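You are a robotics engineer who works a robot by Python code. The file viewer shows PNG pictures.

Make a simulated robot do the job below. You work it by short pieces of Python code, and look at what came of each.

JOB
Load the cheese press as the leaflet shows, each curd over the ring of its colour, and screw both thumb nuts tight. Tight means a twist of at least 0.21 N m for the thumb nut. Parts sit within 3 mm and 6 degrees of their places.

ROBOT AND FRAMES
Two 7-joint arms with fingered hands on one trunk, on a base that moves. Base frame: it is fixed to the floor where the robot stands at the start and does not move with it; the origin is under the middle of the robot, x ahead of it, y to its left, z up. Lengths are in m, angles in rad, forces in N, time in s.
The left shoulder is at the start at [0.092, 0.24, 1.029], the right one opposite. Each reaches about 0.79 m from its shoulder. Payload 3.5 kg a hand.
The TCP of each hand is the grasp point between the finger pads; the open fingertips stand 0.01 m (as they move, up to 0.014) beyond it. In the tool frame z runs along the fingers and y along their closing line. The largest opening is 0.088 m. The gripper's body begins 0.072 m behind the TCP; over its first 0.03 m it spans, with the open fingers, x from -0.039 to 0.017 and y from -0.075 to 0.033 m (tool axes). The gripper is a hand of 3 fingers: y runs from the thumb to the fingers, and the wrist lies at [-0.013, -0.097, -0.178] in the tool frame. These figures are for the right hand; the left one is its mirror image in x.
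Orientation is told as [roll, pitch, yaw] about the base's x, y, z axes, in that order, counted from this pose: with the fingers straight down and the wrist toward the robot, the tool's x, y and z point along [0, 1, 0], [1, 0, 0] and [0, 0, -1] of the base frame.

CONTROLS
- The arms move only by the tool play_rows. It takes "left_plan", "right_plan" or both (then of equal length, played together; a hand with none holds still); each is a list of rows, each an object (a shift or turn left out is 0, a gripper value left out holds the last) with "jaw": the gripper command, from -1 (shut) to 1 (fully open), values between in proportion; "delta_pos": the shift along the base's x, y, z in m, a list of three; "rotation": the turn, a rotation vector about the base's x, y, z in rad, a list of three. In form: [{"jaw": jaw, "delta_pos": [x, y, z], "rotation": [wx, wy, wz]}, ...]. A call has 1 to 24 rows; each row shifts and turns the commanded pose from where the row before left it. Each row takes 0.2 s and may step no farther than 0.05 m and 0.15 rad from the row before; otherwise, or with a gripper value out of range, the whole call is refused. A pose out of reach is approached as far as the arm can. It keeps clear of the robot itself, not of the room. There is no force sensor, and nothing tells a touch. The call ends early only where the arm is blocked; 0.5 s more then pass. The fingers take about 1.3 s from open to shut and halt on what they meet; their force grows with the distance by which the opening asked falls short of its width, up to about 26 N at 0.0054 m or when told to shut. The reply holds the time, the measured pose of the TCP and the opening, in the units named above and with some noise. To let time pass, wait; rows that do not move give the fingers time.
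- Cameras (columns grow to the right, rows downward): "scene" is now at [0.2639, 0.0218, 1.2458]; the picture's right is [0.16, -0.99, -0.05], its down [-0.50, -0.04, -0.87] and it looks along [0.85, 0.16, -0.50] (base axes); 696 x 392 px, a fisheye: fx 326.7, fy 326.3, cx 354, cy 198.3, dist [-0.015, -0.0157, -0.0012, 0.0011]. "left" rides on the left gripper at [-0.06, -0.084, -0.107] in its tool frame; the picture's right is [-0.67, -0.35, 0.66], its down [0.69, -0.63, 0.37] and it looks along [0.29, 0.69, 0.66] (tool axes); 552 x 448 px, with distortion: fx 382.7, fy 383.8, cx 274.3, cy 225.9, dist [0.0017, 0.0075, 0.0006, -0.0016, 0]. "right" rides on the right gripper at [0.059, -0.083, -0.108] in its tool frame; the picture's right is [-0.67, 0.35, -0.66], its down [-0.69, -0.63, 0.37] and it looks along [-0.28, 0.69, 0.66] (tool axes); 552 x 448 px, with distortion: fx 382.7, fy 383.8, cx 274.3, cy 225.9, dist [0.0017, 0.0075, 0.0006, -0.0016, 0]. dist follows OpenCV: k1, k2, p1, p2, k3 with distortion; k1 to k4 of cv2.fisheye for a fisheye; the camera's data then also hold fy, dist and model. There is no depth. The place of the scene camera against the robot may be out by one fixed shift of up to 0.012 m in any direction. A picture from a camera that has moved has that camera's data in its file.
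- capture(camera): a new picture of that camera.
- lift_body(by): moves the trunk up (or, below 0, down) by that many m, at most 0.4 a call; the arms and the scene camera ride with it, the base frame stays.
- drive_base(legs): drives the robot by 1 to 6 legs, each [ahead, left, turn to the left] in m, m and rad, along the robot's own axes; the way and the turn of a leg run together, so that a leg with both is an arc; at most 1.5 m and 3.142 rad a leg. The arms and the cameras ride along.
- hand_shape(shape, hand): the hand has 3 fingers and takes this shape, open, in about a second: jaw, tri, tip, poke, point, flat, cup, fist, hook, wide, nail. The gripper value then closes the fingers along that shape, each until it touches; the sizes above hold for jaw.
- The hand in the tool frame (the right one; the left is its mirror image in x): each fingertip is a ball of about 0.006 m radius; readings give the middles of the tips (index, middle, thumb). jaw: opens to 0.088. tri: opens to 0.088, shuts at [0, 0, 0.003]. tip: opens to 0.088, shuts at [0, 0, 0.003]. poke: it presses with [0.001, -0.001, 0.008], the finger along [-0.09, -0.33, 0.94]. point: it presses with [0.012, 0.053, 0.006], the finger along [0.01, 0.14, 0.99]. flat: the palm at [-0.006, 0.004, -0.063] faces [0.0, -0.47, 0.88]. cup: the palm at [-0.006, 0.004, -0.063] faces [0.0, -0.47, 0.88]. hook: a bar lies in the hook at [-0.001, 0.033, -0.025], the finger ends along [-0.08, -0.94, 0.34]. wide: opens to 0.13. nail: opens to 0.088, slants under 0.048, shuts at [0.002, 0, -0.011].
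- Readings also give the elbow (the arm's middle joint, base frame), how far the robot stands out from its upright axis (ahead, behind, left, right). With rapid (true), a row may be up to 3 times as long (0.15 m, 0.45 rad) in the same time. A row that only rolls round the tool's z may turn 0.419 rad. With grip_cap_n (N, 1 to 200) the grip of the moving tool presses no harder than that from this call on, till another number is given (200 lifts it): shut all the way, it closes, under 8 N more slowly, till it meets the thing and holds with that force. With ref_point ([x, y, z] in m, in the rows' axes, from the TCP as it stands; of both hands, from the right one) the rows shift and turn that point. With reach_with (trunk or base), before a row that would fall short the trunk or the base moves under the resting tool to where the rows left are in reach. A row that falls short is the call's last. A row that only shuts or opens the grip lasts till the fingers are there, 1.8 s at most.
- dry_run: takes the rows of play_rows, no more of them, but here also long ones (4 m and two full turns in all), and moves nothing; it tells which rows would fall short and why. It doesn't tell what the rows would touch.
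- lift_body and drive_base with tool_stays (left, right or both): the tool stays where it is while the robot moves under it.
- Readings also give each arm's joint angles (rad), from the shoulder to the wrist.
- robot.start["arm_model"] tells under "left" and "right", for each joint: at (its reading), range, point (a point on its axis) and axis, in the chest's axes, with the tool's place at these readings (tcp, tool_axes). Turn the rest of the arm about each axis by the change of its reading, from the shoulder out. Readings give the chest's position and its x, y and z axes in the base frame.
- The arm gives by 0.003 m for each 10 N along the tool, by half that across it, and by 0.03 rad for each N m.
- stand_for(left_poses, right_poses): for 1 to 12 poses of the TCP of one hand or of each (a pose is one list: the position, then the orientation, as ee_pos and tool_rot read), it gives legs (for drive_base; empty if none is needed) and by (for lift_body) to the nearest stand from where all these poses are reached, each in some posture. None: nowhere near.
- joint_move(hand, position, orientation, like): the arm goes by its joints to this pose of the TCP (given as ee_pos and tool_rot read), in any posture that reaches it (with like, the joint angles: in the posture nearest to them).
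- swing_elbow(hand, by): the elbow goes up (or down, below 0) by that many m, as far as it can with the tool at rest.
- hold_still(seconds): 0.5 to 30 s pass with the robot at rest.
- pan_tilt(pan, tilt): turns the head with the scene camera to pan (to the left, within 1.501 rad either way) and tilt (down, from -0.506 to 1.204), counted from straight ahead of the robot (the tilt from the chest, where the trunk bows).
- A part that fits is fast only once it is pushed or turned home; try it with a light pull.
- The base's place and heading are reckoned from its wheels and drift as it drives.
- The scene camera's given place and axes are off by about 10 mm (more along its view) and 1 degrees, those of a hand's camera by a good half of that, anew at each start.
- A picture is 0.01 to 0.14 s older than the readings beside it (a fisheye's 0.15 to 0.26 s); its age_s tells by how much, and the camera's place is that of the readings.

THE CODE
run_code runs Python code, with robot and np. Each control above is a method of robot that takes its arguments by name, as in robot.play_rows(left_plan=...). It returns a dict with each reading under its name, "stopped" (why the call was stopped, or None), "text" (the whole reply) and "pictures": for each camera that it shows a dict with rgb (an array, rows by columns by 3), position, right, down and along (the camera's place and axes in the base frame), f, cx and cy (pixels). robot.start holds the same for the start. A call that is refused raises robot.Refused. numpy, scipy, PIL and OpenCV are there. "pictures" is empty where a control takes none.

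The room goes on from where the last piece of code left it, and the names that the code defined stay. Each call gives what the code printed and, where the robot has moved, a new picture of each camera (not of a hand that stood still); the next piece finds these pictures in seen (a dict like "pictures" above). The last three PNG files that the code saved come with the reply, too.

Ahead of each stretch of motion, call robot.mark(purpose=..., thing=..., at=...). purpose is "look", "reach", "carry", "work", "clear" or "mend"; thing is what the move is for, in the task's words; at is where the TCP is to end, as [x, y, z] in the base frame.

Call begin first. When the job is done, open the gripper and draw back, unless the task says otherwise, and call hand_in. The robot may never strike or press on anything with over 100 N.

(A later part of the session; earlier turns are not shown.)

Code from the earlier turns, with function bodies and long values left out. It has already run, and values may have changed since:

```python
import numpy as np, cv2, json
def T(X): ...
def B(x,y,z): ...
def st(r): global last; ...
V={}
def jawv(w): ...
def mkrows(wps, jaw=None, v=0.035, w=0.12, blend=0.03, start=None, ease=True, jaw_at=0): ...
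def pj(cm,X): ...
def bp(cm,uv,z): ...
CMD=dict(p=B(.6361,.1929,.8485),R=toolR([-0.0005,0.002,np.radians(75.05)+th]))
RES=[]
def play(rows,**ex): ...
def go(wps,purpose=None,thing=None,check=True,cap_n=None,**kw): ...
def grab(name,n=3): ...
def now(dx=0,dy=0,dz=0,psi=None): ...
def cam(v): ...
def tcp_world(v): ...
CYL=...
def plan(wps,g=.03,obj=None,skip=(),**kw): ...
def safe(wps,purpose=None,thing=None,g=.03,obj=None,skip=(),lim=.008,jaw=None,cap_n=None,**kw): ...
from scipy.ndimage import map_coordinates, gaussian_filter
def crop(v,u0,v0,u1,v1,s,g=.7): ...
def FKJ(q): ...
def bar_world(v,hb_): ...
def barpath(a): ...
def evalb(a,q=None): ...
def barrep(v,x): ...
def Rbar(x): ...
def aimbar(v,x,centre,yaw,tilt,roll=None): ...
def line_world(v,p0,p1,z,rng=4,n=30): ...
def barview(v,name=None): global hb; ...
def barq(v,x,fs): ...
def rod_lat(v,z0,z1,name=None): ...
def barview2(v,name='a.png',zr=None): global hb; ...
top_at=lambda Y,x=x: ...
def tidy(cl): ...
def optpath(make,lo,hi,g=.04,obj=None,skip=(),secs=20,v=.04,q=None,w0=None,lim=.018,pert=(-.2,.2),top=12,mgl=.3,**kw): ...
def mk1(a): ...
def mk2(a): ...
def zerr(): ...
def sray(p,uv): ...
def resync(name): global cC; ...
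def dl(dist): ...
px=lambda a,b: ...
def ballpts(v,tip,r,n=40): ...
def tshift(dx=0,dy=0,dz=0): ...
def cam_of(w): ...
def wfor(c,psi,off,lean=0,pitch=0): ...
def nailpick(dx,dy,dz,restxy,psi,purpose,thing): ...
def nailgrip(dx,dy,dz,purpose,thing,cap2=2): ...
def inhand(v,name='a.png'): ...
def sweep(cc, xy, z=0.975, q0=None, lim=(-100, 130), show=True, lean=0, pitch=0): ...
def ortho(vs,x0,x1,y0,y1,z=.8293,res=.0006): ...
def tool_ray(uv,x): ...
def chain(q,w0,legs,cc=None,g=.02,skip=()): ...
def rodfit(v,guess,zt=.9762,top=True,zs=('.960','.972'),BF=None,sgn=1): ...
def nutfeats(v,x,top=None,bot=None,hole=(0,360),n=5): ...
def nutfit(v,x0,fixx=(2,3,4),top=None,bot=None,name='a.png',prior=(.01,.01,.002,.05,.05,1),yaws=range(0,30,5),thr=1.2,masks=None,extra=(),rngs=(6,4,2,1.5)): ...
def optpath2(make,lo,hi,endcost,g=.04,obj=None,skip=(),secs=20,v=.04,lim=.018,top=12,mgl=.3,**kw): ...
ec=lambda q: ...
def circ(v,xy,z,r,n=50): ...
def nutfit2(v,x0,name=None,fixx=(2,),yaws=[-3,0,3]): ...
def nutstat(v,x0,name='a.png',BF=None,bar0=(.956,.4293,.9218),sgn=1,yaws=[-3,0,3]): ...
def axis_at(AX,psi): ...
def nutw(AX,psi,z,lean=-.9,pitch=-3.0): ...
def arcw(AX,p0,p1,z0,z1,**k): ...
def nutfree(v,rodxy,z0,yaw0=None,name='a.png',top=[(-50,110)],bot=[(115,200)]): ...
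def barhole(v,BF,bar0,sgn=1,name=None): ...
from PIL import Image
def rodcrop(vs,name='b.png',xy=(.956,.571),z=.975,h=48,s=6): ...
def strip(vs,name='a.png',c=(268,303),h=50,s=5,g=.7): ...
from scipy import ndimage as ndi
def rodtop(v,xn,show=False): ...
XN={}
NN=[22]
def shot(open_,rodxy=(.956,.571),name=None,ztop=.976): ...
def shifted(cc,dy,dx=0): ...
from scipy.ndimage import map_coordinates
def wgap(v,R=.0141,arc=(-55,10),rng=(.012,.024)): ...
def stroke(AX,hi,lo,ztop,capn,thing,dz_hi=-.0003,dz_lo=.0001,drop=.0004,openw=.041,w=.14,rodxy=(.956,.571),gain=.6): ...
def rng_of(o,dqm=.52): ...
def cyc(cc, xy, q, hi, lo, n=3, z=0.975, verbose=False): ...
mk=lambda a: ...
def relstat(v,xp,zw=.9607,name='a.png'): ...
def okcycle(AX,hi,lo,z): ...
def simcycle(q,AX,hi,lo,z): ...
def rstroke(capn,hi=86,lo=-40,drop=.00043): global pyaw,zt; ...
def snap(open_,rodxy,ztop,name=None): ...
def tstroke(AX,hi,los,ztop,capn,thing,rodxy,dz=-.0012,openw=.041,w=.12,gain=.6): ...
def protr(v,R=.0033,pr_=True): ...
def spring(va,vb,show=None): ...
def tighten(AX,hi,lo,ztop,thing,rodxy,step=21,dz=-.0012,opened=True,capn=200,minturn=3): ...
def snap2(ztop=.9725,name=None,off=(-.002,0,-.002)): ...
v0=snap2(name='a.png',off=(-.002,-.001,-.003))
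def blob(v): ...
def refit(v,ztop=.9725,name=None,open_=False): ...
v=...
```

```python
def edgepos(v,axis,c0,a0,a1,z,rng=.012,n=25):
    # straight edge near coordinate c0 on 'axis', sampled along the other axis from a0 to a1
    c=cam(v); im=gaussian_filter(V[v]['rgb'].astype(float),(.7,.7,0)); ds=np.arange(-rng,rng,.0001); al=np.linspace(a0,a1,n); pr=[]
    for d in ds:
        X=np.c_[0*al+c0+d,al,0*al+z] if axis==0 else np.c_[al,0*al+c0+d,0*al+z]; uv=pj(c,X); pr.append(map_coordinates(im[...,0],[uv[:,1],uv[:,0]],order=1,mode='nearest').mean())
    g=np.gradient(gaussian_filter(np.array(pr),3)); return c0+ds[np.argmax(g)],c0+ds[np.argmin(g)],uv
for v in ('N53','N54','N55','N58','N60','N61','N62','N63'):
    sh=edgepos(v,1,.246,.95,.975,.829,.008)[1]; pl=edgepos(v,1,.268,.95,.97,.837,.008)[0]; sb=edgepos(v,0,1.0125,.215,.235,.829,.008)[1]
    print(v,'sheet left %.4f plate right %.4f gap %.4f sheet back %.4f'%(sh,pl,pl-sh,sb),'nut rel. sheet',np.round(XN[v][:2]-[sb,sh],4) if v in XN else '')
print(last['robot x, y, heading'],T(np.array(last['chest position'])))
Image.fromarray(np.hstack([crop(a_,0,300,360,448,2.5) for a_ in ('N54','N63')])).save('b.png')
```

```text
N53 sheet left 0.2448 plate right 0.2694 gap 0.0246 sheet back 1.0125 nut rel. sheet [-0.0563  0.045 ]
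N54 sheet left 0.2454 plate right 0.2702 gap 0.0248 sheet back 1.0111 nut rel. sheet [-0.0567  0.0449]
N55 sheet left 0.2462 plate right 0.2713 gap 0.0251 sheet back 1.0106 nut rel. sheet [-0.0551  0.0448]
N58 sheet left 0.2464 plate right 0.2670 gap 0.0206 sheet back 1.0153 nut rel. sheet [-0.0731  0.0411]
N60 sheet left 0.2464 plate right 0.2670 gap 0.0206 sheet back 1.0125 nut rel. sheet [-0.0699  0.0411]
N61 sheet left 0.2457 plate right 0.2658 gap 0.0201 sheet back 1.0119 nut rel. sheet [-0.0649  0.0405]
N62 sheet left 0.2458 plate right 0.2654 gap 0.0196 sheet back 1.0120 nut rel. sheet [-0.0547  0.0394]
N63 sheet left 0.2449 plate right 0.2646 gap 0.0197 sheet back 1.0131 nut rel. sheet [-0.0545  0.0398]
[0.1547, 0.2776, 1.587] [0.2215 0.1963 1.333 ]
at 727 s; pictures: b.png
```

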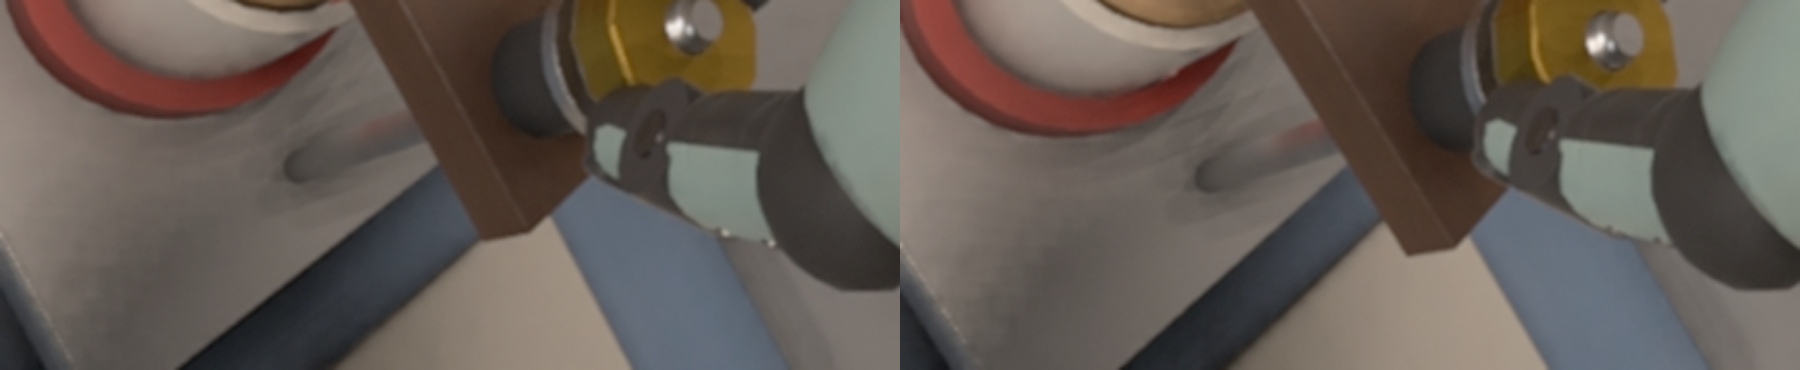

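```python
CYL['nutR']=(.9575,.285,.977,.015); CYL['nutL']=(.955,.566,.977,.015)
w0=now(); nL=(.9555,.567)
mk=lambda a:[(w0[0]+.001,w0[1]-.002,.997,w0[3],0,-2),(a[0],a[1],a[2],a[3]),(*nL,1.003,60,-1,-2),(*nL,.991,60,-1,-2)]
a=optpath(mk,[.93,.36,1.0,0],[.965,.52,1.03,50],g=.043,secs=12,v=.04,skip=('nutR','rodR','slR','nutL','rodL','slL'))
wp=mk(a); cl,o=plan(wp,g=.043,v=.04,blend=.012,skip=('nutR','rodR','slR','nutL','rodL','slL')); print(np.round(o[::2,:11],2))
q_=chain(o[-1,:7],wp[-1],[[(*nL,.971,60,-1,-2)],[(*nL,.971,30,-1,-2)],[(*nL,.971,0,-1,-2)],[(*nL,.971,-12,-1,-2)],[(*nL,.971,60,-1,-2)]],skip=('nutL','rodL','slL'))
```

```text
255 cost 0.34 robust 0.34 a [0.934, 0.444, 1.011, 48.363] 
  rows 10 dq 0.24 mg 0.76 clr 0.126 end [ 0.62  1.11 -0.63  0.8   1.63 -0.77  0.09  0.74  0.25  1.24] {'leaf': 0.041, 'wall': 0.032, 'bar': 0.043}
plan n 10 end q [ 0.62  1.11 -0.63  0.8   1.63 -0.77  0.09] E [0.74 0.25 1.24] maxdq 0.24 mg 0.75 err 0.000 {'leaf': (0.041, 3, 16), 'wall': (0.032, 0, 4), 'b14': (0.044, 9, 2), 'b15': (0.043, 9, 2), 'b16': (0.044, 9, 2)}
[[-0.41  1.76 -0.46  1.61  0.77 -0.54  1.9   0.75  0.08  1.37  0.13]
 [-0.18  1.72 -0.54  1.59  0.98 -0.54  1.5   0.76  0.09  1.36  0.13]
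 [ 0.09  1.61 -0.62  1.5   1.24 -0.59  1.02  0.76  0.12  1.33  0.14]
 [ 0.34  1.42 -0.65  1.28  1.44 -0.69  0.62  0.76  0.16  1.29  0.15]
 [ 0.59  1.17 -0.64  0.9   1.6  -0.78  0.19  0.75  0.23  1.25  0.14]]
  n 1 q [ 0.63  1.06 -0.62  0.72  1.63 -0.74  0.01] dq 0.08 mg 0.68 err 0.000 clr 0.112 {'bar': 0.023}
  n 6 q [ 0.66  1.08 -0.78  0.9   1.07 -0.89  1.16] dq 0.26 mg 0.72 err 0.000 clr 0.106 {'bar': 0.023}
  n 6 q [ 0.77  0.94 -0.76  0.75  0.95 -1.29  1.77] dq 0.15 mg 0.72 err 0.000 clr 0.094 {'bar': 0.024}
  n 3 q [ 0.86  0.84 -0.76  0.56  0.93 -1.39  1.92] dq 0.09 mg 0.52 err 0.000 clr 0.092 {'bar': 0.024}
  n 12 q [ 0.63  1.05 -0.62  0.72  1.63 -0.74  0.01] dq 0.28 mg 0.59 err 0.000 clr 0.093 {'bar': 0.023}
at 727 s; pictures: none, as the robot has not moved
```

```python
robot.mark(purpose='clear',thing='right thumb nut',at=[float(x) for x in B(*wp[0][:3])])
play([{'jaw':jawv(.043)}])
NN[0]+=1; v='N%d'%NN[0]; grab(v); V[v]['contact']=True; refit(v,open_=True,name='b.png'); protr(v); spring('N63',v); vR=v
wp=[(w0[0]+.001,w0[1]-.002,.997,w0[3],0,-2),(.950,.44,1.008,45),(*nL,1.003,60,-1,-2),(*nL,.991,60,-1,-2)]
r=safe(wp,'reach','left thumb nut',g=.043,v=.04,blend=.012,skip=('nutR','rodR','slR','nutL','rodL','slL'))
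NN[0]+=1; v='N%d'%NN[0]; grab(v); refit(v,ztop=.972,open_=True,name='a.png'); protr(v)
```

```text
t 728.1 stop None TCP [0.9578 0.2939 0.9708] rp [ 0.003 -0.033] psi 20.0 gap 0.0428 q [-0.353, 1.681, -0.471, 1.58, 0.756, -0.576, 1.864] E [0.748 0.079 1.352] clr 0.115
   cmd [0.9578 0.2937 0.9708] err mm/mrad [-0.   0.1  0.   2.2  2.8  0.1]
N64 nut top [0.9577 0.2851 0.9725] tilt [0. 0.] yaw 6.9 q 0.77 tool [-0.0079 -0.0025 -0.0024]
    blob [0.9576 0.2851] psi 20.0 nut yaw in hand 16.9 tips [[0.0046, 0.0273, 0.0031], [-0.0081, 0.0272, 0.0035], [0.0, -0.0289, 0.0018]]
N64 rod stands out 4.14 mm
N63 vs N64 n 19464 shift mm [-0.57 -2.41 -0.1 ] turn mrad [-5.14  0.3  -0.97] sd z 0.15 rms 1.4 -> twist -0.03 N m
plan n 9 end q [ 0.63  1.1  -0.62  0.78  1.63 -0.78  0.08] E [0.74 0.25 1.24] maxdq 0.28 mg 0.74 err 0.000 {'wall': (0.031, 0, 4), 'b15': (0.044, 8, 2)}
t 730.5 stop None TCP [0.9534 0.5647 0.9902] rp [ 0.019 -0.037] psi 59.9 gap 0.0425 q [0.607, 1.115, -0.62, 0.822, 1.604, -0.763, 0.113] E [0.742 0.247 1.237] clr 0.125
   cmd [0.9555 0.567  0.991 ] err mm/mrad [-2.1 -2.3 -0.8  2.6  0.3 -2.1]
N65 nut top [0.9565 0.5646 0.972 ] tilt [0. 0.] yaw 22.5 q 0.67 tool [-0.0029 -0.0003  0.0182]
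    blob [0.9562 0.5645] psi 59.9 nut yaw in hand 22.6 tips [[0.0046, 0.0273, 0.0031], [-0.0081, 0.0272, 0.0035], [-0.0005, -0.0284, 0.0026]]
N65 rod stands out 4.26 mm
at 730 s; pictures: scene, right, b.png, a.png
```

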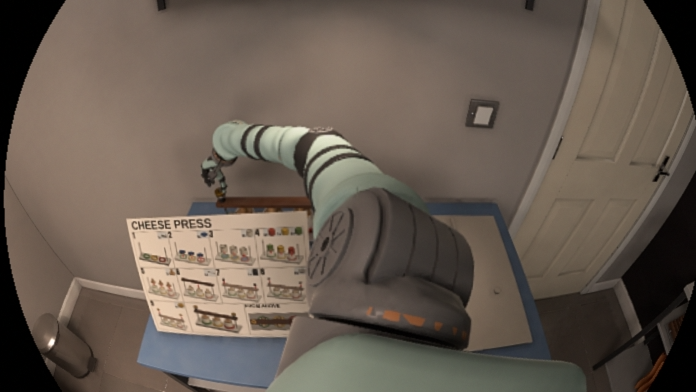

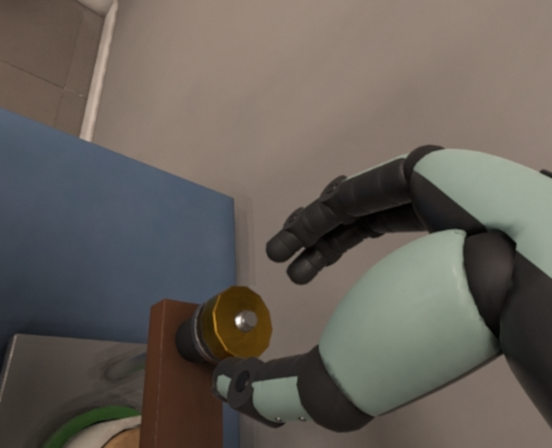

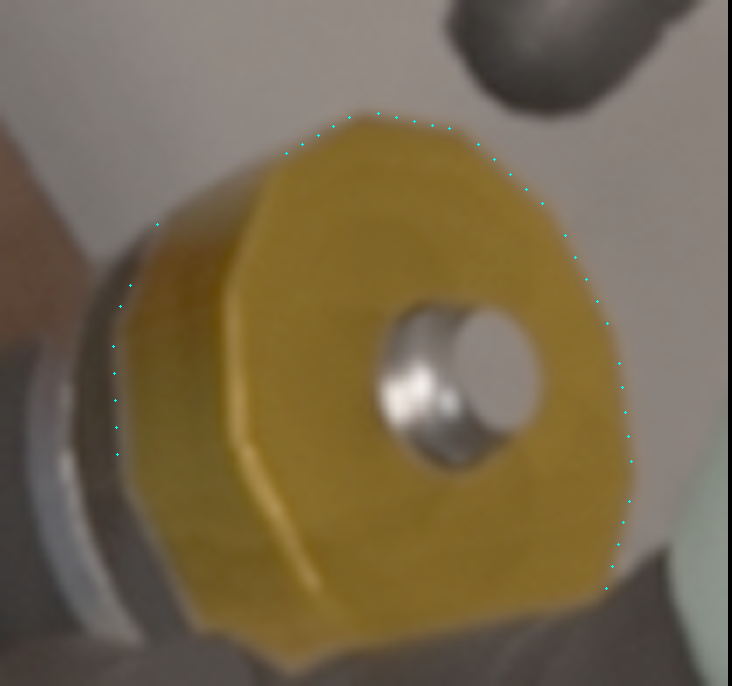

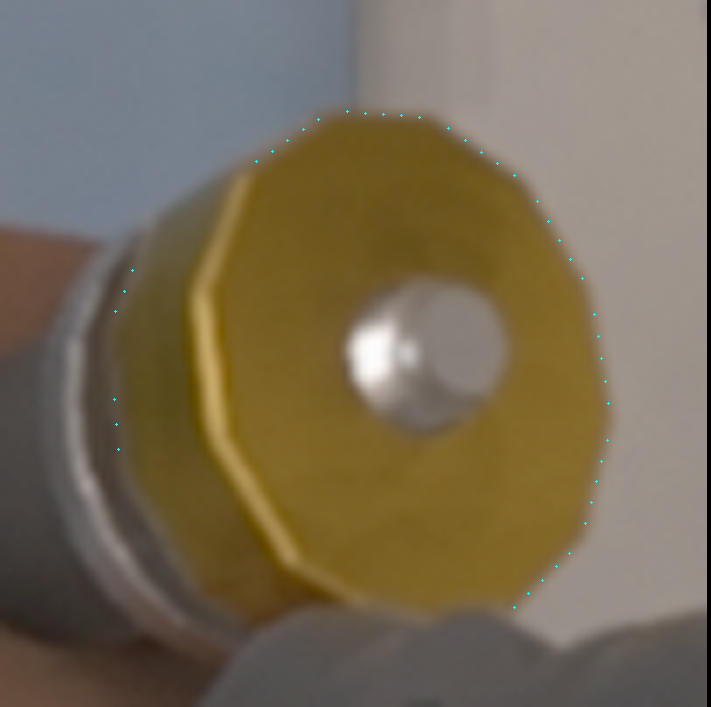

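```python
NOFF=np.array([-.001,.0004,.003]); LP=dict(lean=0.,pitch=-2.0)
AXL2={-12:(.9570,.5654),70:(.9576,.5660)}
w=nutw(AXL2,66,.9703,**LP)
r=go([(w[0],w[1],.983,*w[3:]),w],'reach','left thumb nut',v=.008,blend=0,ease=False)
def look(open_,ztop=.972,name=None):
    NN[0]+=1; v='N%d'%NN[0]; grab(v); V[v]['contact']=True; V[v]['res']=RES[-1]; refit(v,ztop=ztop,open_=open_,name=name); return v
va=look(True)
robot.mark(purpose='work',thing='left thumb nut',at=[float(x) for x in CMD['p']])
play([{'jaw':jawv(.016)}],grip_cap_n=12)
vb=look(False,name='a.png'); spring(vb,va)
```

```text
t 731.5 stop None TCP [0.9547 0.5647 0.9701] rp [ 0.006 -0.035] psi 65.9 gap 0.0425 q [0.625, 1.037, -0.552, 0.674, 1.719, -0.782, -0.194] E [0.731 0.265 1.225] clr 0.111
   cmd [0.9565 0.5659 0.9703] err mm/mrad [-1.8 -1.2 -0.2  2.5  5.4 -1.7]
N66 nut top [0.9565 0.5642 0.972 ] tilt [0. 0.] yaw 24.3 q 0.63 tool [-0.0017  0.0003 -0.0023]
    blob [0.9564 0.5642] psi 65.9 nut yaw in hand 18.4 tips [[0.0046, 0.0273, 0.0031], [-0.0081, 0.0272, 0.0035], [-0.0005, -0.0284, 0.0026]]
t 732.8 stop None TCP [0.955  0.5645 0.97  ] rp [ 0.006 -0.035] psi 65.9 gap 0.0245 q [0.625, 1.037, -0.552, 0.674, 1.717, -0.782, -0.192] E [0.731 0.265 1.228] clr 0.113
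   cmd [0.9565 0.5659 0.9703] err mm/mrad [-1.5 -1.4 -0.3  2.5  5.4 -1.7]
N67 nut top [0.95   0.5711 0.972 ] tilt [0. 0.] yaw 12.4 q 0.11 tool [ 0.0075  0.004  -0.0022]
    blob [0.9515 0.5722] psi 65.9 nut yaw in hand 6.6 tips [[0.0051, 0.0177, 0.0032], [-0.0092, 0.0183, 0.0025], [0.0002, -0.018, 0.0018]]
N67 vs N66 n 10593 shift mm [ 0.26 -0.15 -0.12] turn mrad [-0.09 -0.37 -0.49] sd z 0.05 rms 0.8 -> twist -0.02 N m
at 733 s; pictures: scene, right, a.png
```

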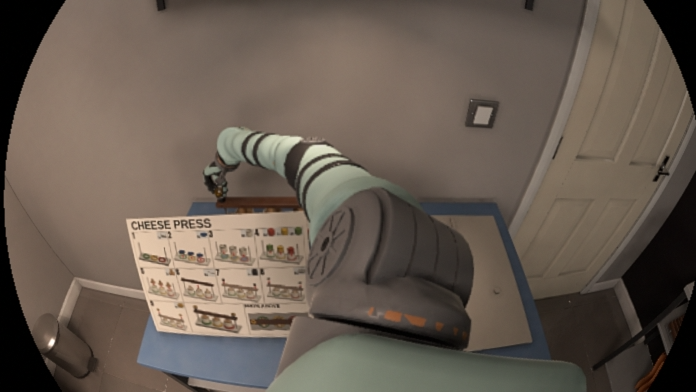

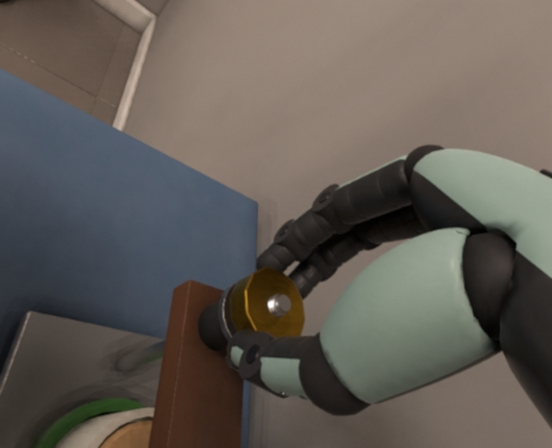

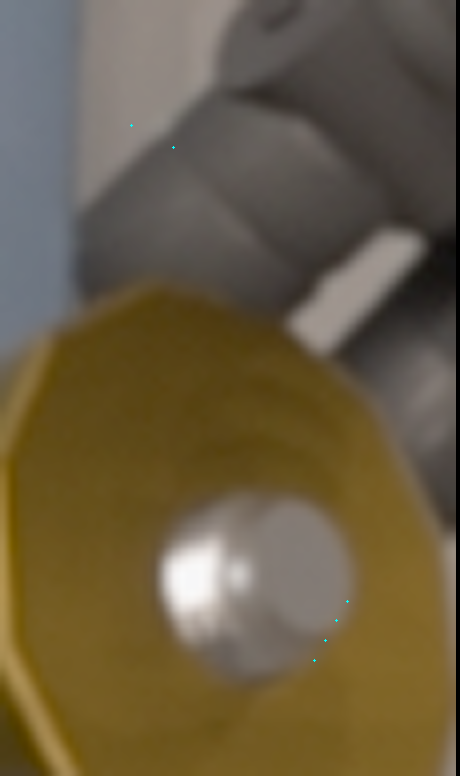

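```python
def blob(v):
    im=gaussian_filter(V[v]['rgb'].astype(float),(.7,.7,0)); m=im[...,2]>.6*im[...,0]; L,n=ndi.label(m[255:385,225:325]); ids=range(1,n+1)
    ar=ndi.sum(L>0,L,ids); cs=np.array(ndi.center_of_mass(L>0,L,ids)); c=cs[:,::-1]+[225,255]
    k=np.argmin([np.hypot(*(p-[277,308]))+(1e3 if not 250<a_<650 else 0) for p,a_ in zip(c,ar)]); return c[k]
refit('N67',ztop=.972)
def twist(AX,psi1,ztop=.972,capn=200):
    p0=now()[3]; z=now()[2]
    play(mkrows(arcw(AX,p0,psi1,z,z,**LP),start=(CMD['p'],CMD['R']),v=.003,w=.06,blend=0,ease=False),grip_cap_n=capn)
    vp='N%d'%NN[0]; v=look(False,ztop); d=(np.degrees(XN[vp][5]-XN[v][5])+8)%30-8
    print('    ==> hand %.0f nut %.1f thumb x %.4f wrist %.1f mrad gap %.4f'%(p0-psi1,d,V[v]['tips'][2,0],RES[-1][5]*1e3,V[v]['gap'])); return v,d
robot.mark(purpose='work',thing='left thumb nut',at=[float(x) for x in B(*nutw(AXL2,30,now()[2],**LP)[:3])])
vs=['N67']; lag=0
for psi in (56,46,36,26):
    v,d=twist(AXL2,psi); vs.append(v); lag+=10-d
    if lag>11 or V[v]['tips'][2,0]<-.0035: break
strip(vs,'a.png',c=(268,308),h=55,s=3)
```

```text
N67 nut top [0.9564 0.5638 0.972 ] tilt [0. 0.] yaw 20.0 q 0.58 tool [-0.0014 -0.0001 -0.0024]
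    blob [0.9563 0.5642] psi 65.9 nut yaw in hand 14.1 tips [[0.0051, 0.0177, 0.0032], [-0.0092, 0.0183, 0.0025], [0.0002, -0.018, 0.0018]]
t 733.9 stop None TCP [0.9551 0.5652 0.9696] rp [ 0.001 -0.041] psi 56.1 gap 0.0212 q [0.611, 1.079, -0.66, 0.791, 1.496, -0.703, 0.22] E [0.735 0.259 1.225] clr 0.108
   cmd [0.9564 0.566  0.9703] err mm/mrad [-1.3 -0.8 -0.7  5.6 -2.6  1.7]
N68 nut top [0.9562 0.5642 0.972 ] tilt [0. 0.] yaw 24.2 q 0.53 tool [-0.0017 -0.0002 -0.0029]
    blob [0.956  0.5643] psi 56.1 nut yaw in hand 28.1 tips [[0.0049, 0.016, 0.0035], [-0.011, 0.0171, 0.0031], [-0.0036, -0.0167, 0.002]]
    ==> hand 10 nut -4.2 thumb x -0.0036 wrist 1.7 mrad gap 0.0212
at 734 s; pictures: scene, right, a.png
```

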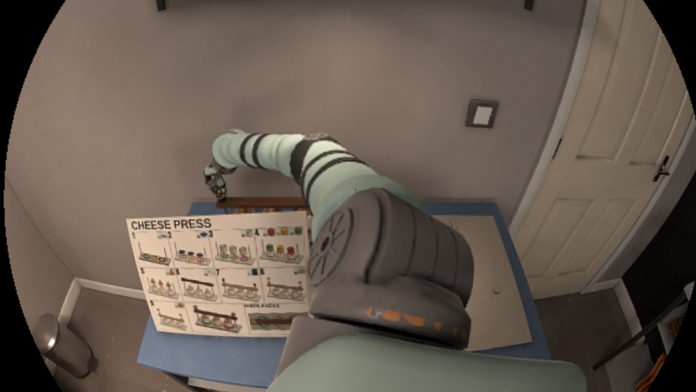

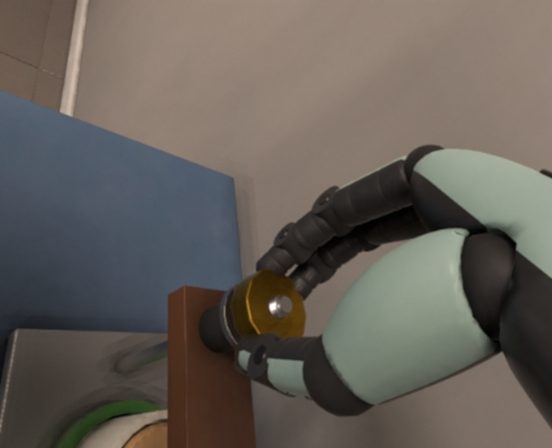

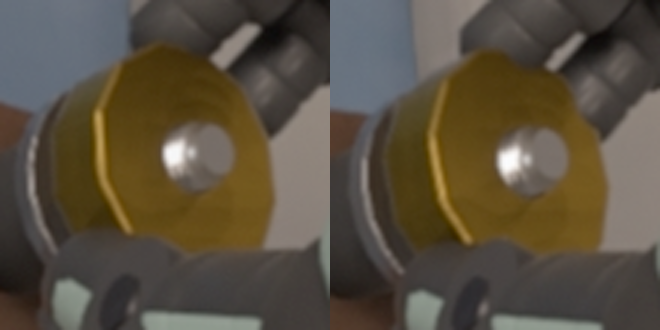

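```python
v,d=twist(AXL2,50); vs.append(v)
strip(vs,'a.png',c=(268,308),h=55,s=4)
print([V[v_]['q'] for v_ in vs])
```

```text
t 734.7 stop None TCP [0.9555 0.5649 0.97  ] rp [ 0.001 -0.04 ] psi 50.1 gap 0.0194 q [0.614, 1.096, -0.703, 0.845, 1.351, -0.712, 0.483] E [0.738 0.254 1.233] clr 0.111
   cmd [0.9564 0.5661 0.9703] err mm/mrad [-0.9 -1.2 -0.3  4.5 -2.5  2.4]
N69 nut top [0.9566 0.5643 0.972 ] tilt [0. 0.] yaw 23.7 q 0.53 tool [-0.0014  0.0004 -0.0021]
    blob [0.9565 0.5645] psi 50.0 nut yaw in hand 3.7 tips [[0.0059, 0.0157, 0.0027], [-0.0088, 0.0176, 0.0032], [-0.0033, -0.017, 0.0017]]
    ==> hand 6 nut 0.5 thumb x -0.0033 wrist 2.4 mrad gap 0.0194
[[0.625, 1.037, -0.552, 0.674, 1.717, -0.782, -0.192], [0.611, 1.079, -0.66, 0.791, 1.496, -0.703, 0.22], [0.614, 1.096, -0.703, 0.845, 1.351, -0.712, 0.483]]
at 735 s; pictures: scene, right, a.png
```

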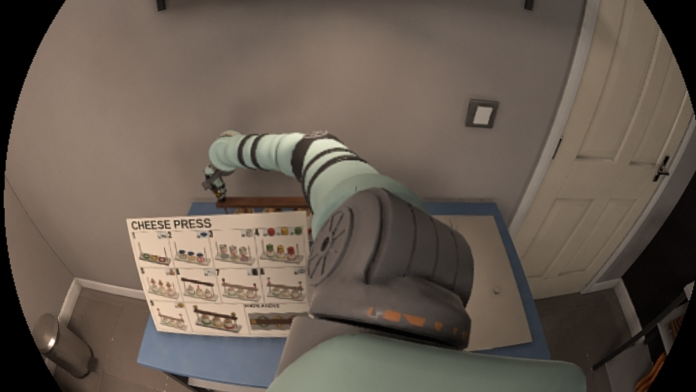

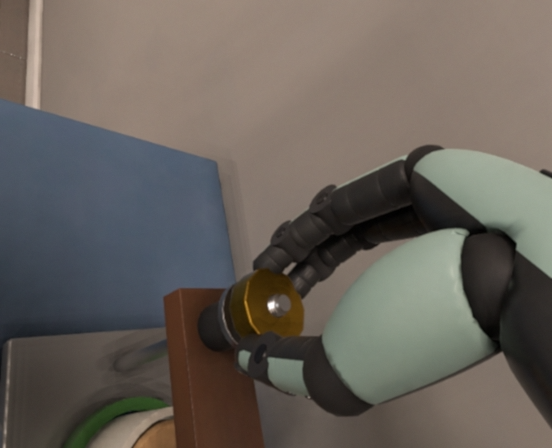

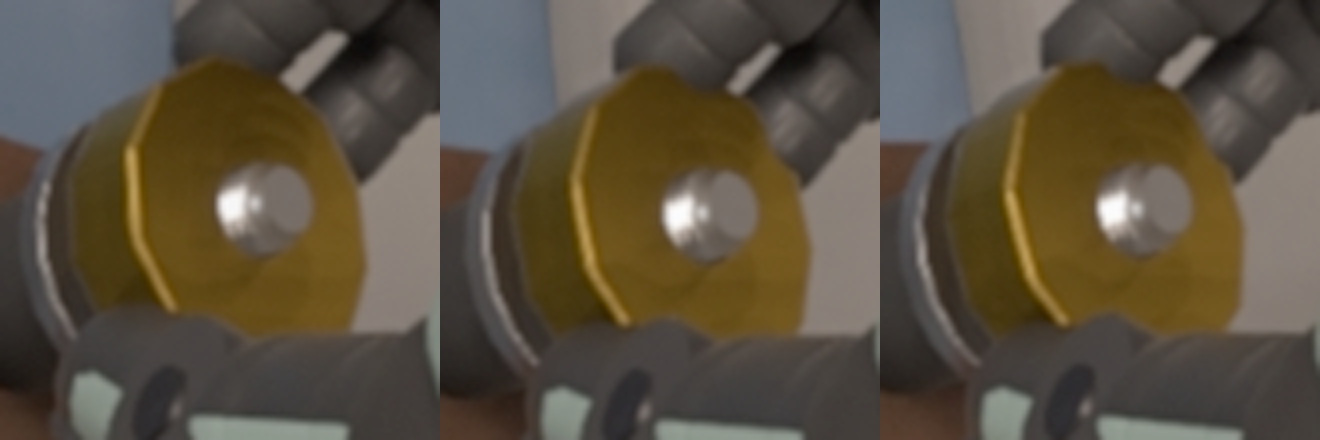

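```python
v,d=twist(AXL2,43); vs.append(v)
strip(vs,'a.png',c=(268,308),h=55,s=4)
print([V[v_]['q'] for v_ in vs])
```

```text
t 735.9 stop None TCP [0.9532 0.5674 0.9695] rp [ 0.006 -0.036] psi 43.0 gap 0.0194 q [0.62, 1.1, -0.726, 0.888, 1.211, -0.761, 0.757] E [0.738 0.253 1.234] clr 0.108
   cmd [0.9564 0.5662 0.9703] err mm/mrad [-3.1  1.2 -0.8  5.1  3.3  0.7]
N70 nut top [0.9551 0.5646 0.972 ] tilt [0. 0.] yaw 23.8 q 0.34 tool [-0.0035 -0.0002 -0.0027]
    blob [0.955  0.5647] psi 43.1 nut yaw in hand 10.7 tips [[0.0055, 0.0149, 0.0034], [-0.0088, 0.0177, 0.003], [0.0018, -0.015, 0.0017]]
    ==> hand 7 nut -0.0 thumb x 0.0018 wrist 0.7 mrad gap 0.0194
[[0.625, 1.037, -0.552, 0.674, 1.717, -0.782, -0.192], [0.611, 1.079, -0.66, 0.791, 1.496, -0.703, 0.22], [0.614, 1.096, -0.703, 0.845, 1.351, -0.712, 0.483], [0.62, 1.1, -0.726, 0.888, 1.211, -0.761, 0.757]]
at 736 s; pictures: scene, right, a.png
```

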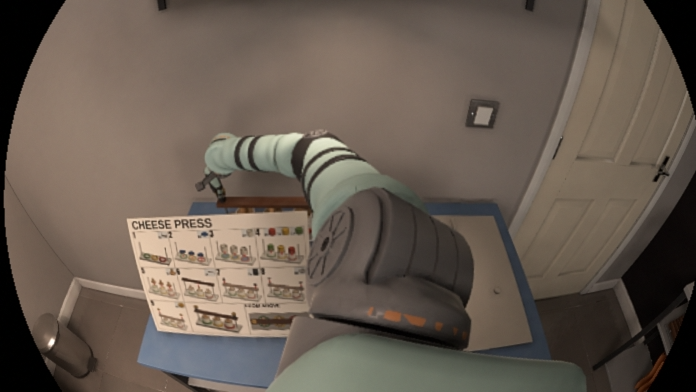

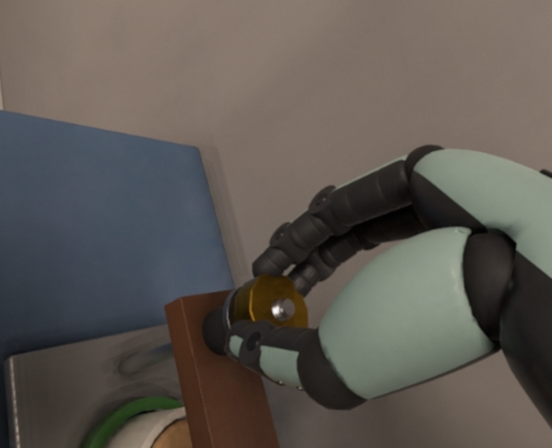

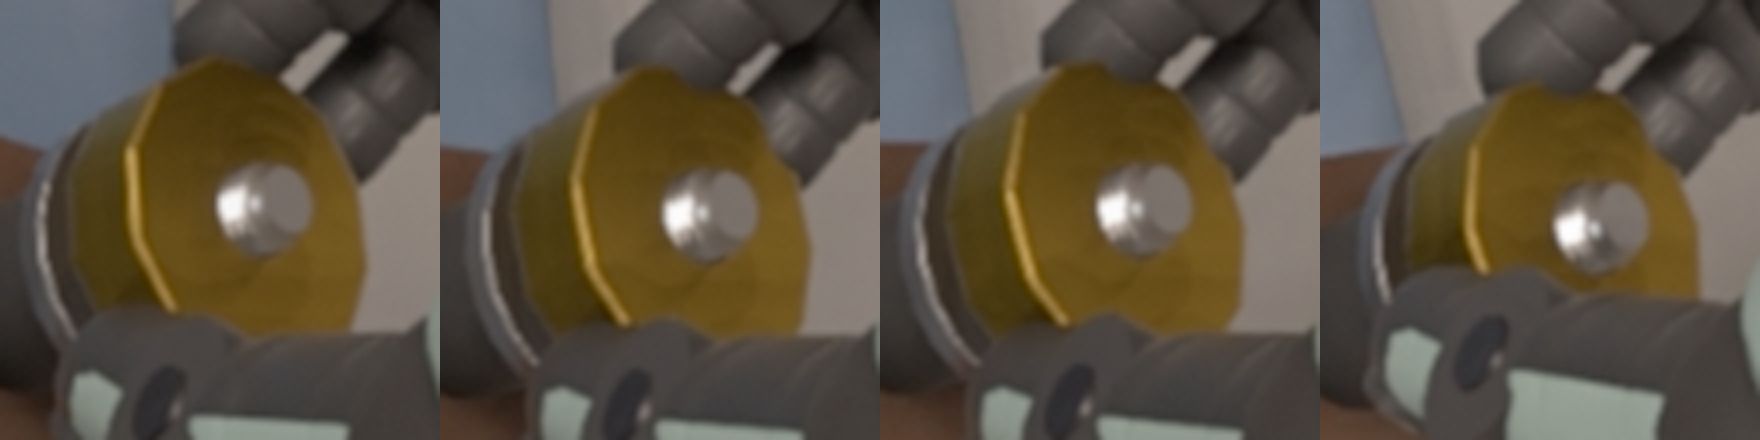

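```python
play([{'jaw':jawv(.036)}]); va=look(True); spring('N70',va)
play([{'jaw':jawv(.016)}],grip_cap_n=12); vb=look(False); spring(vb,va)
v1,d=twist(AXL2,31)
strip([va,vb,v1],'a.png',c=(268,308),h=55,s=4)
```

```text
t 737.1 stop None TCP [0.9553 0.5649 0.9685] rp [ 0.005 -0.034] psi 43.0 gap 0.0364 q [0.621, 1.098, -0.726, 0.881, 1.211, -0.761, 0.754] E [0.738 0.253 1.234] clr 0.108
   cmd [0.9564 0.5662 0.9703] err mm/mrad [-1.1 -1.3 -1.8  3.   4.1 -0.3]
N71 nut top [0.9553 0.565  0.972 ] tilt [0. 0.] yaw 23.1 q 0.55 tool [-0.0002 -0.     -0.0033]
    blob [0.9551 0.5651] psi 43.0 nut yaw in hand 10.1 tips [[0.0054, 0.0245, 0.0034], [-0.0094, 0.0236, 0.0031], [0.0011, -0.0243, 0.0027]]
N70 vs N71 n 8847 shift mm [-2.2   2.45  0.53] turn mrad [2.23 2.16 4.67] sd z 0.21 rms 1.0 -> twist 0.16 N m
t 738.5 stop None TCP [0.9557 0.5658 0.9696] rp [ 0.006 -0.034] psi 43.0 gap 0.0241 q [0.621, 1.098, -0.726, 0.881, 1.211, -0.761, 0.754] E [0.738 0.253 1.234] clr 0.109
   cmd [0.9564 0.5662 0.9703] err mm/mrad [-0.6 -0.4 -0.7  3.8  4.8  0.7]
N72 nut top [0.9566 0.5646 0.972 ] tilt [0. 0.] yaw 20.5 q 0.48 tool [-0.0014 -0.0001 -0.0026]
    blob [0.9567 0.5647] psi 43.0 nut yaw in hand 7.5 tips [[0.005, 0.0167, 0.0026], [-0.0089, 0.0167, 0.0031], [0.0005, -0.0172, 0.0025]]
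N72 vs N71 n 8847 shift mm [-0.42  0.86 -0.05] turn mrad [0.41 0.18 1.66] sd z 0.19 rms 0.8 -> twist 0.06 N m
t 739.7 stop None TCP [0.9547 0.5664 0.9703] rp [ 0.003 -0.038] psi 31.1 gap 0.0196 q [0.651, 1.087, -0.775, 0.915, 1.052, -0.887, 1.152] E [0.736 0.261 1.234] clr 0.105
   cmd [0.9564 0.5663 0.9703] err mm/mrad [-1.7  0.1  0.   4.2 -1.1  1.1]
N73 nut top [0.9567 0.5646 0.972 ] tilt [0. 0.] yaw 21.9 q 0.37 tool [-0.0027  0.0007 -0.0017]
    blob [0.9569 0.5647] psi 31.1 nut yaw in hand 20.8 tips [[0.0065, 0.015, 0.0027], [-0.0089, 0.0167, 0.0035], [-0.0025, -0.0155, 0.0018]]
    ==> hand 12 nut -1.3 thumb x -0.0025 wrist 1.1 mrad gap 0.0196
at 740 s; pictures: scene, right, a.png
```

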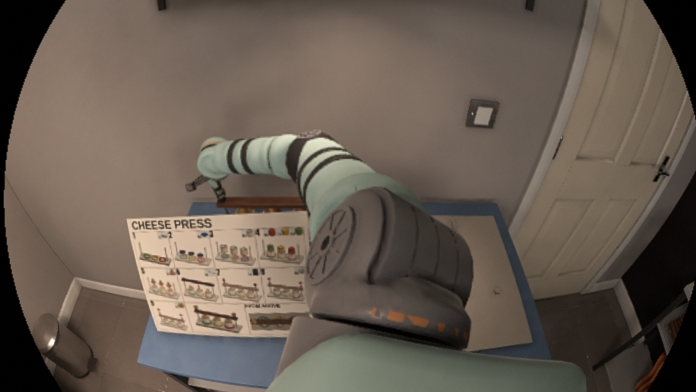

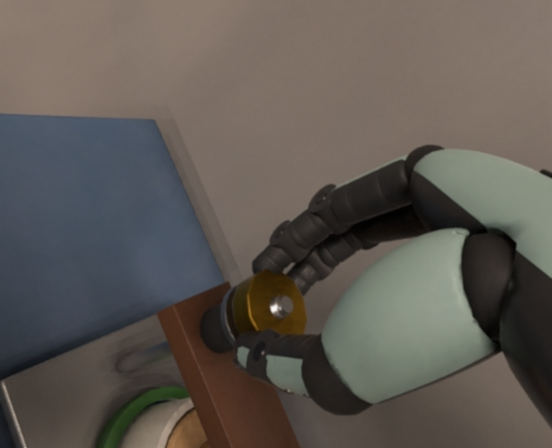

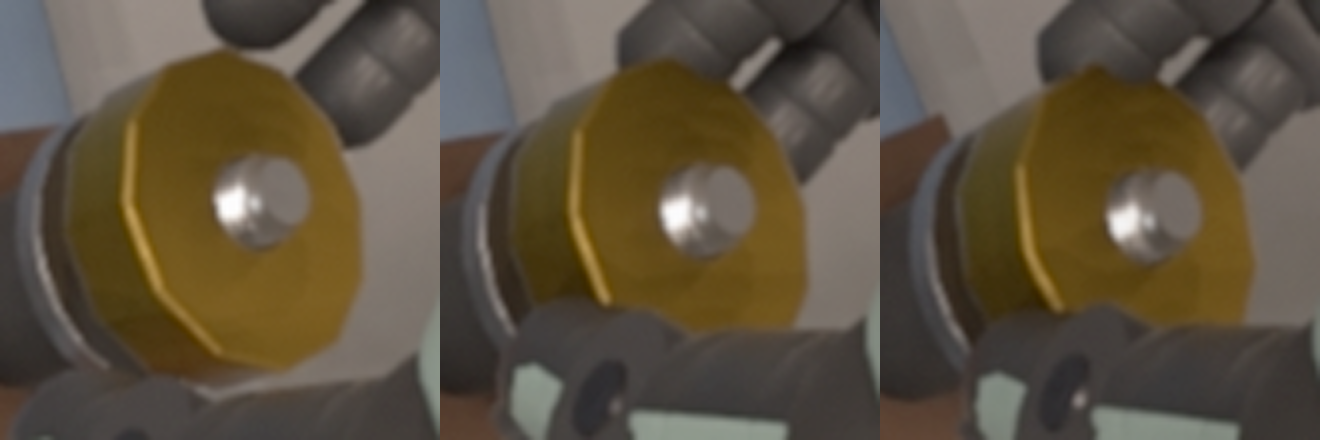

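```python
robot.mark(purpose='clear',thing='left thumb nut',at=[float(x) for x in B(*now(0,0,.026)[:3])])
play([{'jaw':jawv(.043)}]); v2=look(True); spring(v1,v2); protr(v2)
w0=now(); nR=(.9587,.2865)
# right nut: corners at 6.9+30k, flats at 21.9+30k
for pe in (22,52):
    wp=[(w0[0],w0[1],.997,w0[3],0,-2),(.952,.43,1.008,(w0[3]+pe)/2),(*nR,1.0,pe,0,-2),(*nR,.991,pe,0,-2)]
    cl,o=plan(wp,g=.043,v=.04,blend=.012,skip=('nutR','rodR','slR','nutL','rodL','slL'))
    q_=chain(o[-1,:7],wp[-1],[[(*nR,.971,pe,0,-2)],[(*nR,.971,pe-25,0,-2)],[(*nR,.971,pe-50,0,-2)]],skip=('nutR','rodR','slR'))
```

```text
t 741.0 stop None TCP [0.9557 0.5646 0.9703] rp [ 0.003 -0.038] psi 30.8 gap 0.043 q [0.651, 1.086, -0.775, 0.913, 1.051, -0.892, 1.157] E [0.736 0.261 1.234] clr 0.105
   cmd [0.9564 0.5663 0.9703] err mm/mrad [-0.7 -1.7  0.   4.2 -1.1 -3.9]
N74 nut top [0.9569 0.5645 0.972 ] tilt [0. 0.] yaw 22.7 q 0.66 tool [-0.0003  0.0014 -0.0018]
    blob [0.9568 0.5645] psi 30.8 nut yaw in hand 21.9 tips [[0.0066, 0.0285, 0.0037], [-0.0091, 0.0277, 0.0029], [-0.0012, -0.0288, 0.0015]]
N73 vs N74 n 10015 shift mm [-0.61  2.1  -0.29] turn mrad [1.93 0.78 5.42] sd z 0.19 rms 1.0 -> twist 0.18 N m
N74 rod stands out 4.44 mm
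plan n 9 end q [-0.29  1.83 -0.66  1.63  0.62 -0.45  2.06] E [0.75 0.09 1.39] maxdq 0.23 mg 0.72 err 0.000 {'wall': (0.032, 8, 4)}
  n 1 q [-0.26  1.75 -0.67  1.59  0.61 -0.48  2.02] dq 0.08 mg 0.81 err 0.000 clr 0.122 {'leaf': 0.044, 'bar': 0.025}
  n 5 q [-0.13  1.68 -0.66  1.61  0.97 -0.95  2.24] dq 0.12 mg 0.77 err 0.000 clr 0.098 {'bar': 0.025}
  n 5 q [ 0.02  1.56 -0.65  1.53  1.26 -1.41  2.52] dq 0.12 mg 0.48 err 0.000 clr 0.097 {'bar': 0.025}
plan n 9 end q [-0.7   1.63 -0.09  1.44  2.11 -0.18 -0.2 ] E [0.74 0.05 1.35] maxdq 0.80 mg 0.45 err 0.000 {'wall': (0.037, 0, 4)}
  n 1 q [-0.58  1.58 -0.2   1.4   2.06 -0.18 -0.2 ] dq 0.12 mg 0.57 err 0.000 clr 0.171 {'bar': 0.025}
  n 5 q [ 0.95  1.8  -2.08  1.59  2.81  0.34 -0.72] dq 0.72 mg 0.05 err 0.006 clr 0.129 {'leaf': 0.033, 'bar': 0.025}
  n 5 q [ 1.49  1.7  -2.52  1.71  2.81  0.72 -0.93] dq 0.25 mg 0.05 err 0.101 clr 0.094 {'leaf': 0.014, 'bar': 0.027}
at 741 s; pictures: scene, right
```

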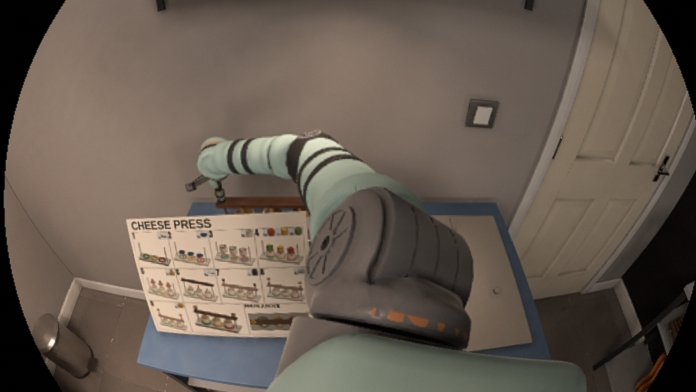

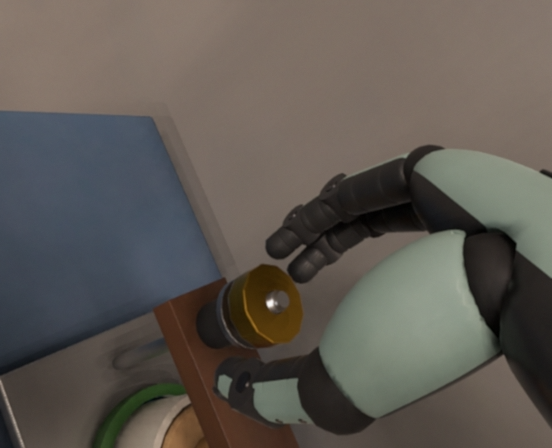

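```python
pe=24
wp=[(w0[0],w0[1],.997,w0[3],0,-2),(.952,.43,1.008,26),(*nR,1.0,pe,0,-2),(*nR,.989,pe,0,-2)]
r=safe(wp,'reach','right thumb nut',g=.043,v=.04,blend=.012,skip=('nutR','rodR','slR','nutL','rodL','slL'))
vh=look(True,.9725,name='a.png'); protr(vh)
```

```text
plan n 9 end q [-0.3   1.83 -0.66  1.62  0.58 -0.42  2.05] E [0.75 0.09 1.39] maxdq 0.24 mg 0.72 err 0.000 {'leaf': (0.043, 8, 16), 'wall': (0.033, 8, 4)}
t 743.3 stop None TCP [0.96   0.2829 0.9889] rp [ 0.003 -0.035] psi 23.7 gap 0.0436 q [-0.283, 1.82, -0.672, 1.609, 0.588, -0.412, 2.03] E [0.75  0.094 1.386] clr 0.135
   cmd [0.9587 0.2865 0.989 ] err mm/mrad [ 1.3 -3.6 -0.1  2.8  1.1 -4.8]
N75 nut top [0.9581 0.2845 0.9725] tilt [0. 0.] yaw 8.0 q 0.77 tool [ 0.0021 -0.0018  0.016 ]
    blob [0.9578 0.2847] psi 23.8 nut yaw in hand 14.2 tips [[0.0047, 0.0276, 0.0033], [-0.0097, 0.0272, 0.0037], [0.0002, -0.0282, 0.0015]]
N75 rod stands out 3.98 mm
at 743 s; pictures: scene, right, a.png
```

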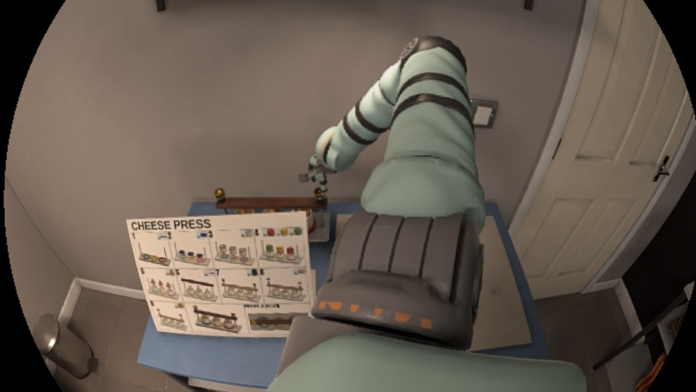

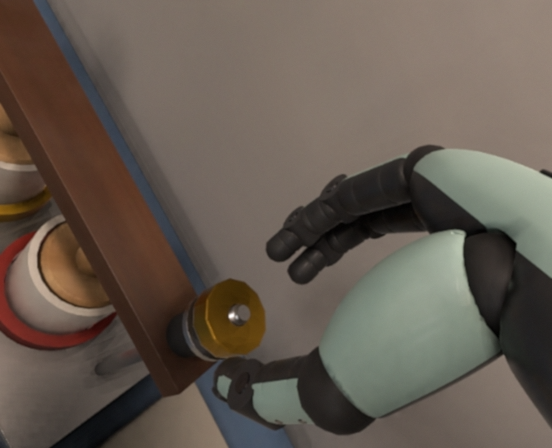

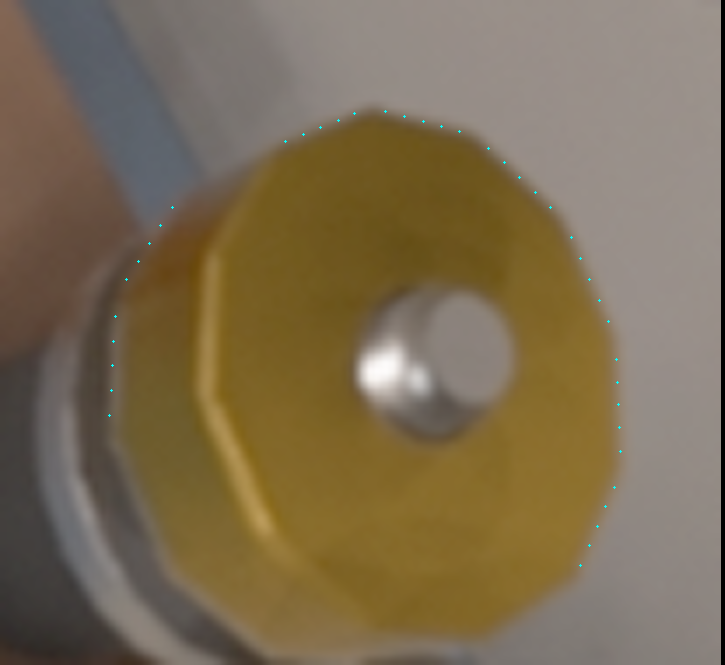

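```python
w=tshift(.0012,-.0016,-.0184)
go([(w[0],w[1],w[2]+.011,*w[3:]),w],'reach','right thumb nut',v=.008,blend=0,ease=False)
va=look(True,.9725)
robot.mark(purpose='work',thing='right thumb nut',at=[float(x) for x in CMD['p']])
play([{'jaw':jawv(.016)}],grip_cap_n=12); vb=look(False,.9725,name='a.png'); spring(vb,va)
```

```text
t 744.2 stop None TCP [0.9567 0.2864 0.9699] rp [ 0.001 -0.036] psi 23.8 gap 0.0436 q [-0.253, 1.747, -0.677, 1.583, 0.585, -0.449, 1.995] E [0.753 0.09  1.369] clr 0.121
   cmd [0.9568 0.2869 0.9706] err mm/mrad [-0.  -0.6 -0.7  1.4 -0.6 -2.8]
N76 nut top [0.9576 0.2856 0.9725] tilt [0. 0.] yaw 9.0 q 0.61 tool [-0.0006  0.0005 -0.0031]
    blob [0.9575 0.2858] psi 23.8 nut yaw in hand 15.2 tips [[0.0047, 0.0276, 0.0033], [-0.0097, 0.0272, 0.0037], [0.0002, -0.0282, 0.0015]]
t 745.4 stop None TCP [0.9578 0.2865 0.969 ] rp [ 0.001 -0.036] psi 23.8 gap 0.0237 q [-0.255, 1.745, -0.675, 1.581, 0.581, -0.447, 1.993] E [0.752 0.088 1.365] clr 0.121
   cmd [0.9568 0.2869 0.9706] err mm/mrad [ 1.1 -0.5 -1.6  1.4 -0.6 -2.8]
N77 nut top [0.958  0.2853 0.9725] tilt [0. 0.] yaw 8.5 q 0.61 tool [-0.001  -0.     -0.0038]
    blob [0.958  0.2855] psi 23.8 nut yaw in hand 14.7 tips [[0.0057, 0.0169, 0.0036], [-0.0099, 0.0177, 0.0027], [0.0006, -0.0169, 0.0021]]
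N77 vs N76 n 21200 shift mm [ 0.08  0.45 -0.57] turn mrad [ 1.72 -1.25  1.38] sd z 0.10 rms 0.8 -> twist 0.05 N m
at 745 s; pictures: scene, right, a.png
```

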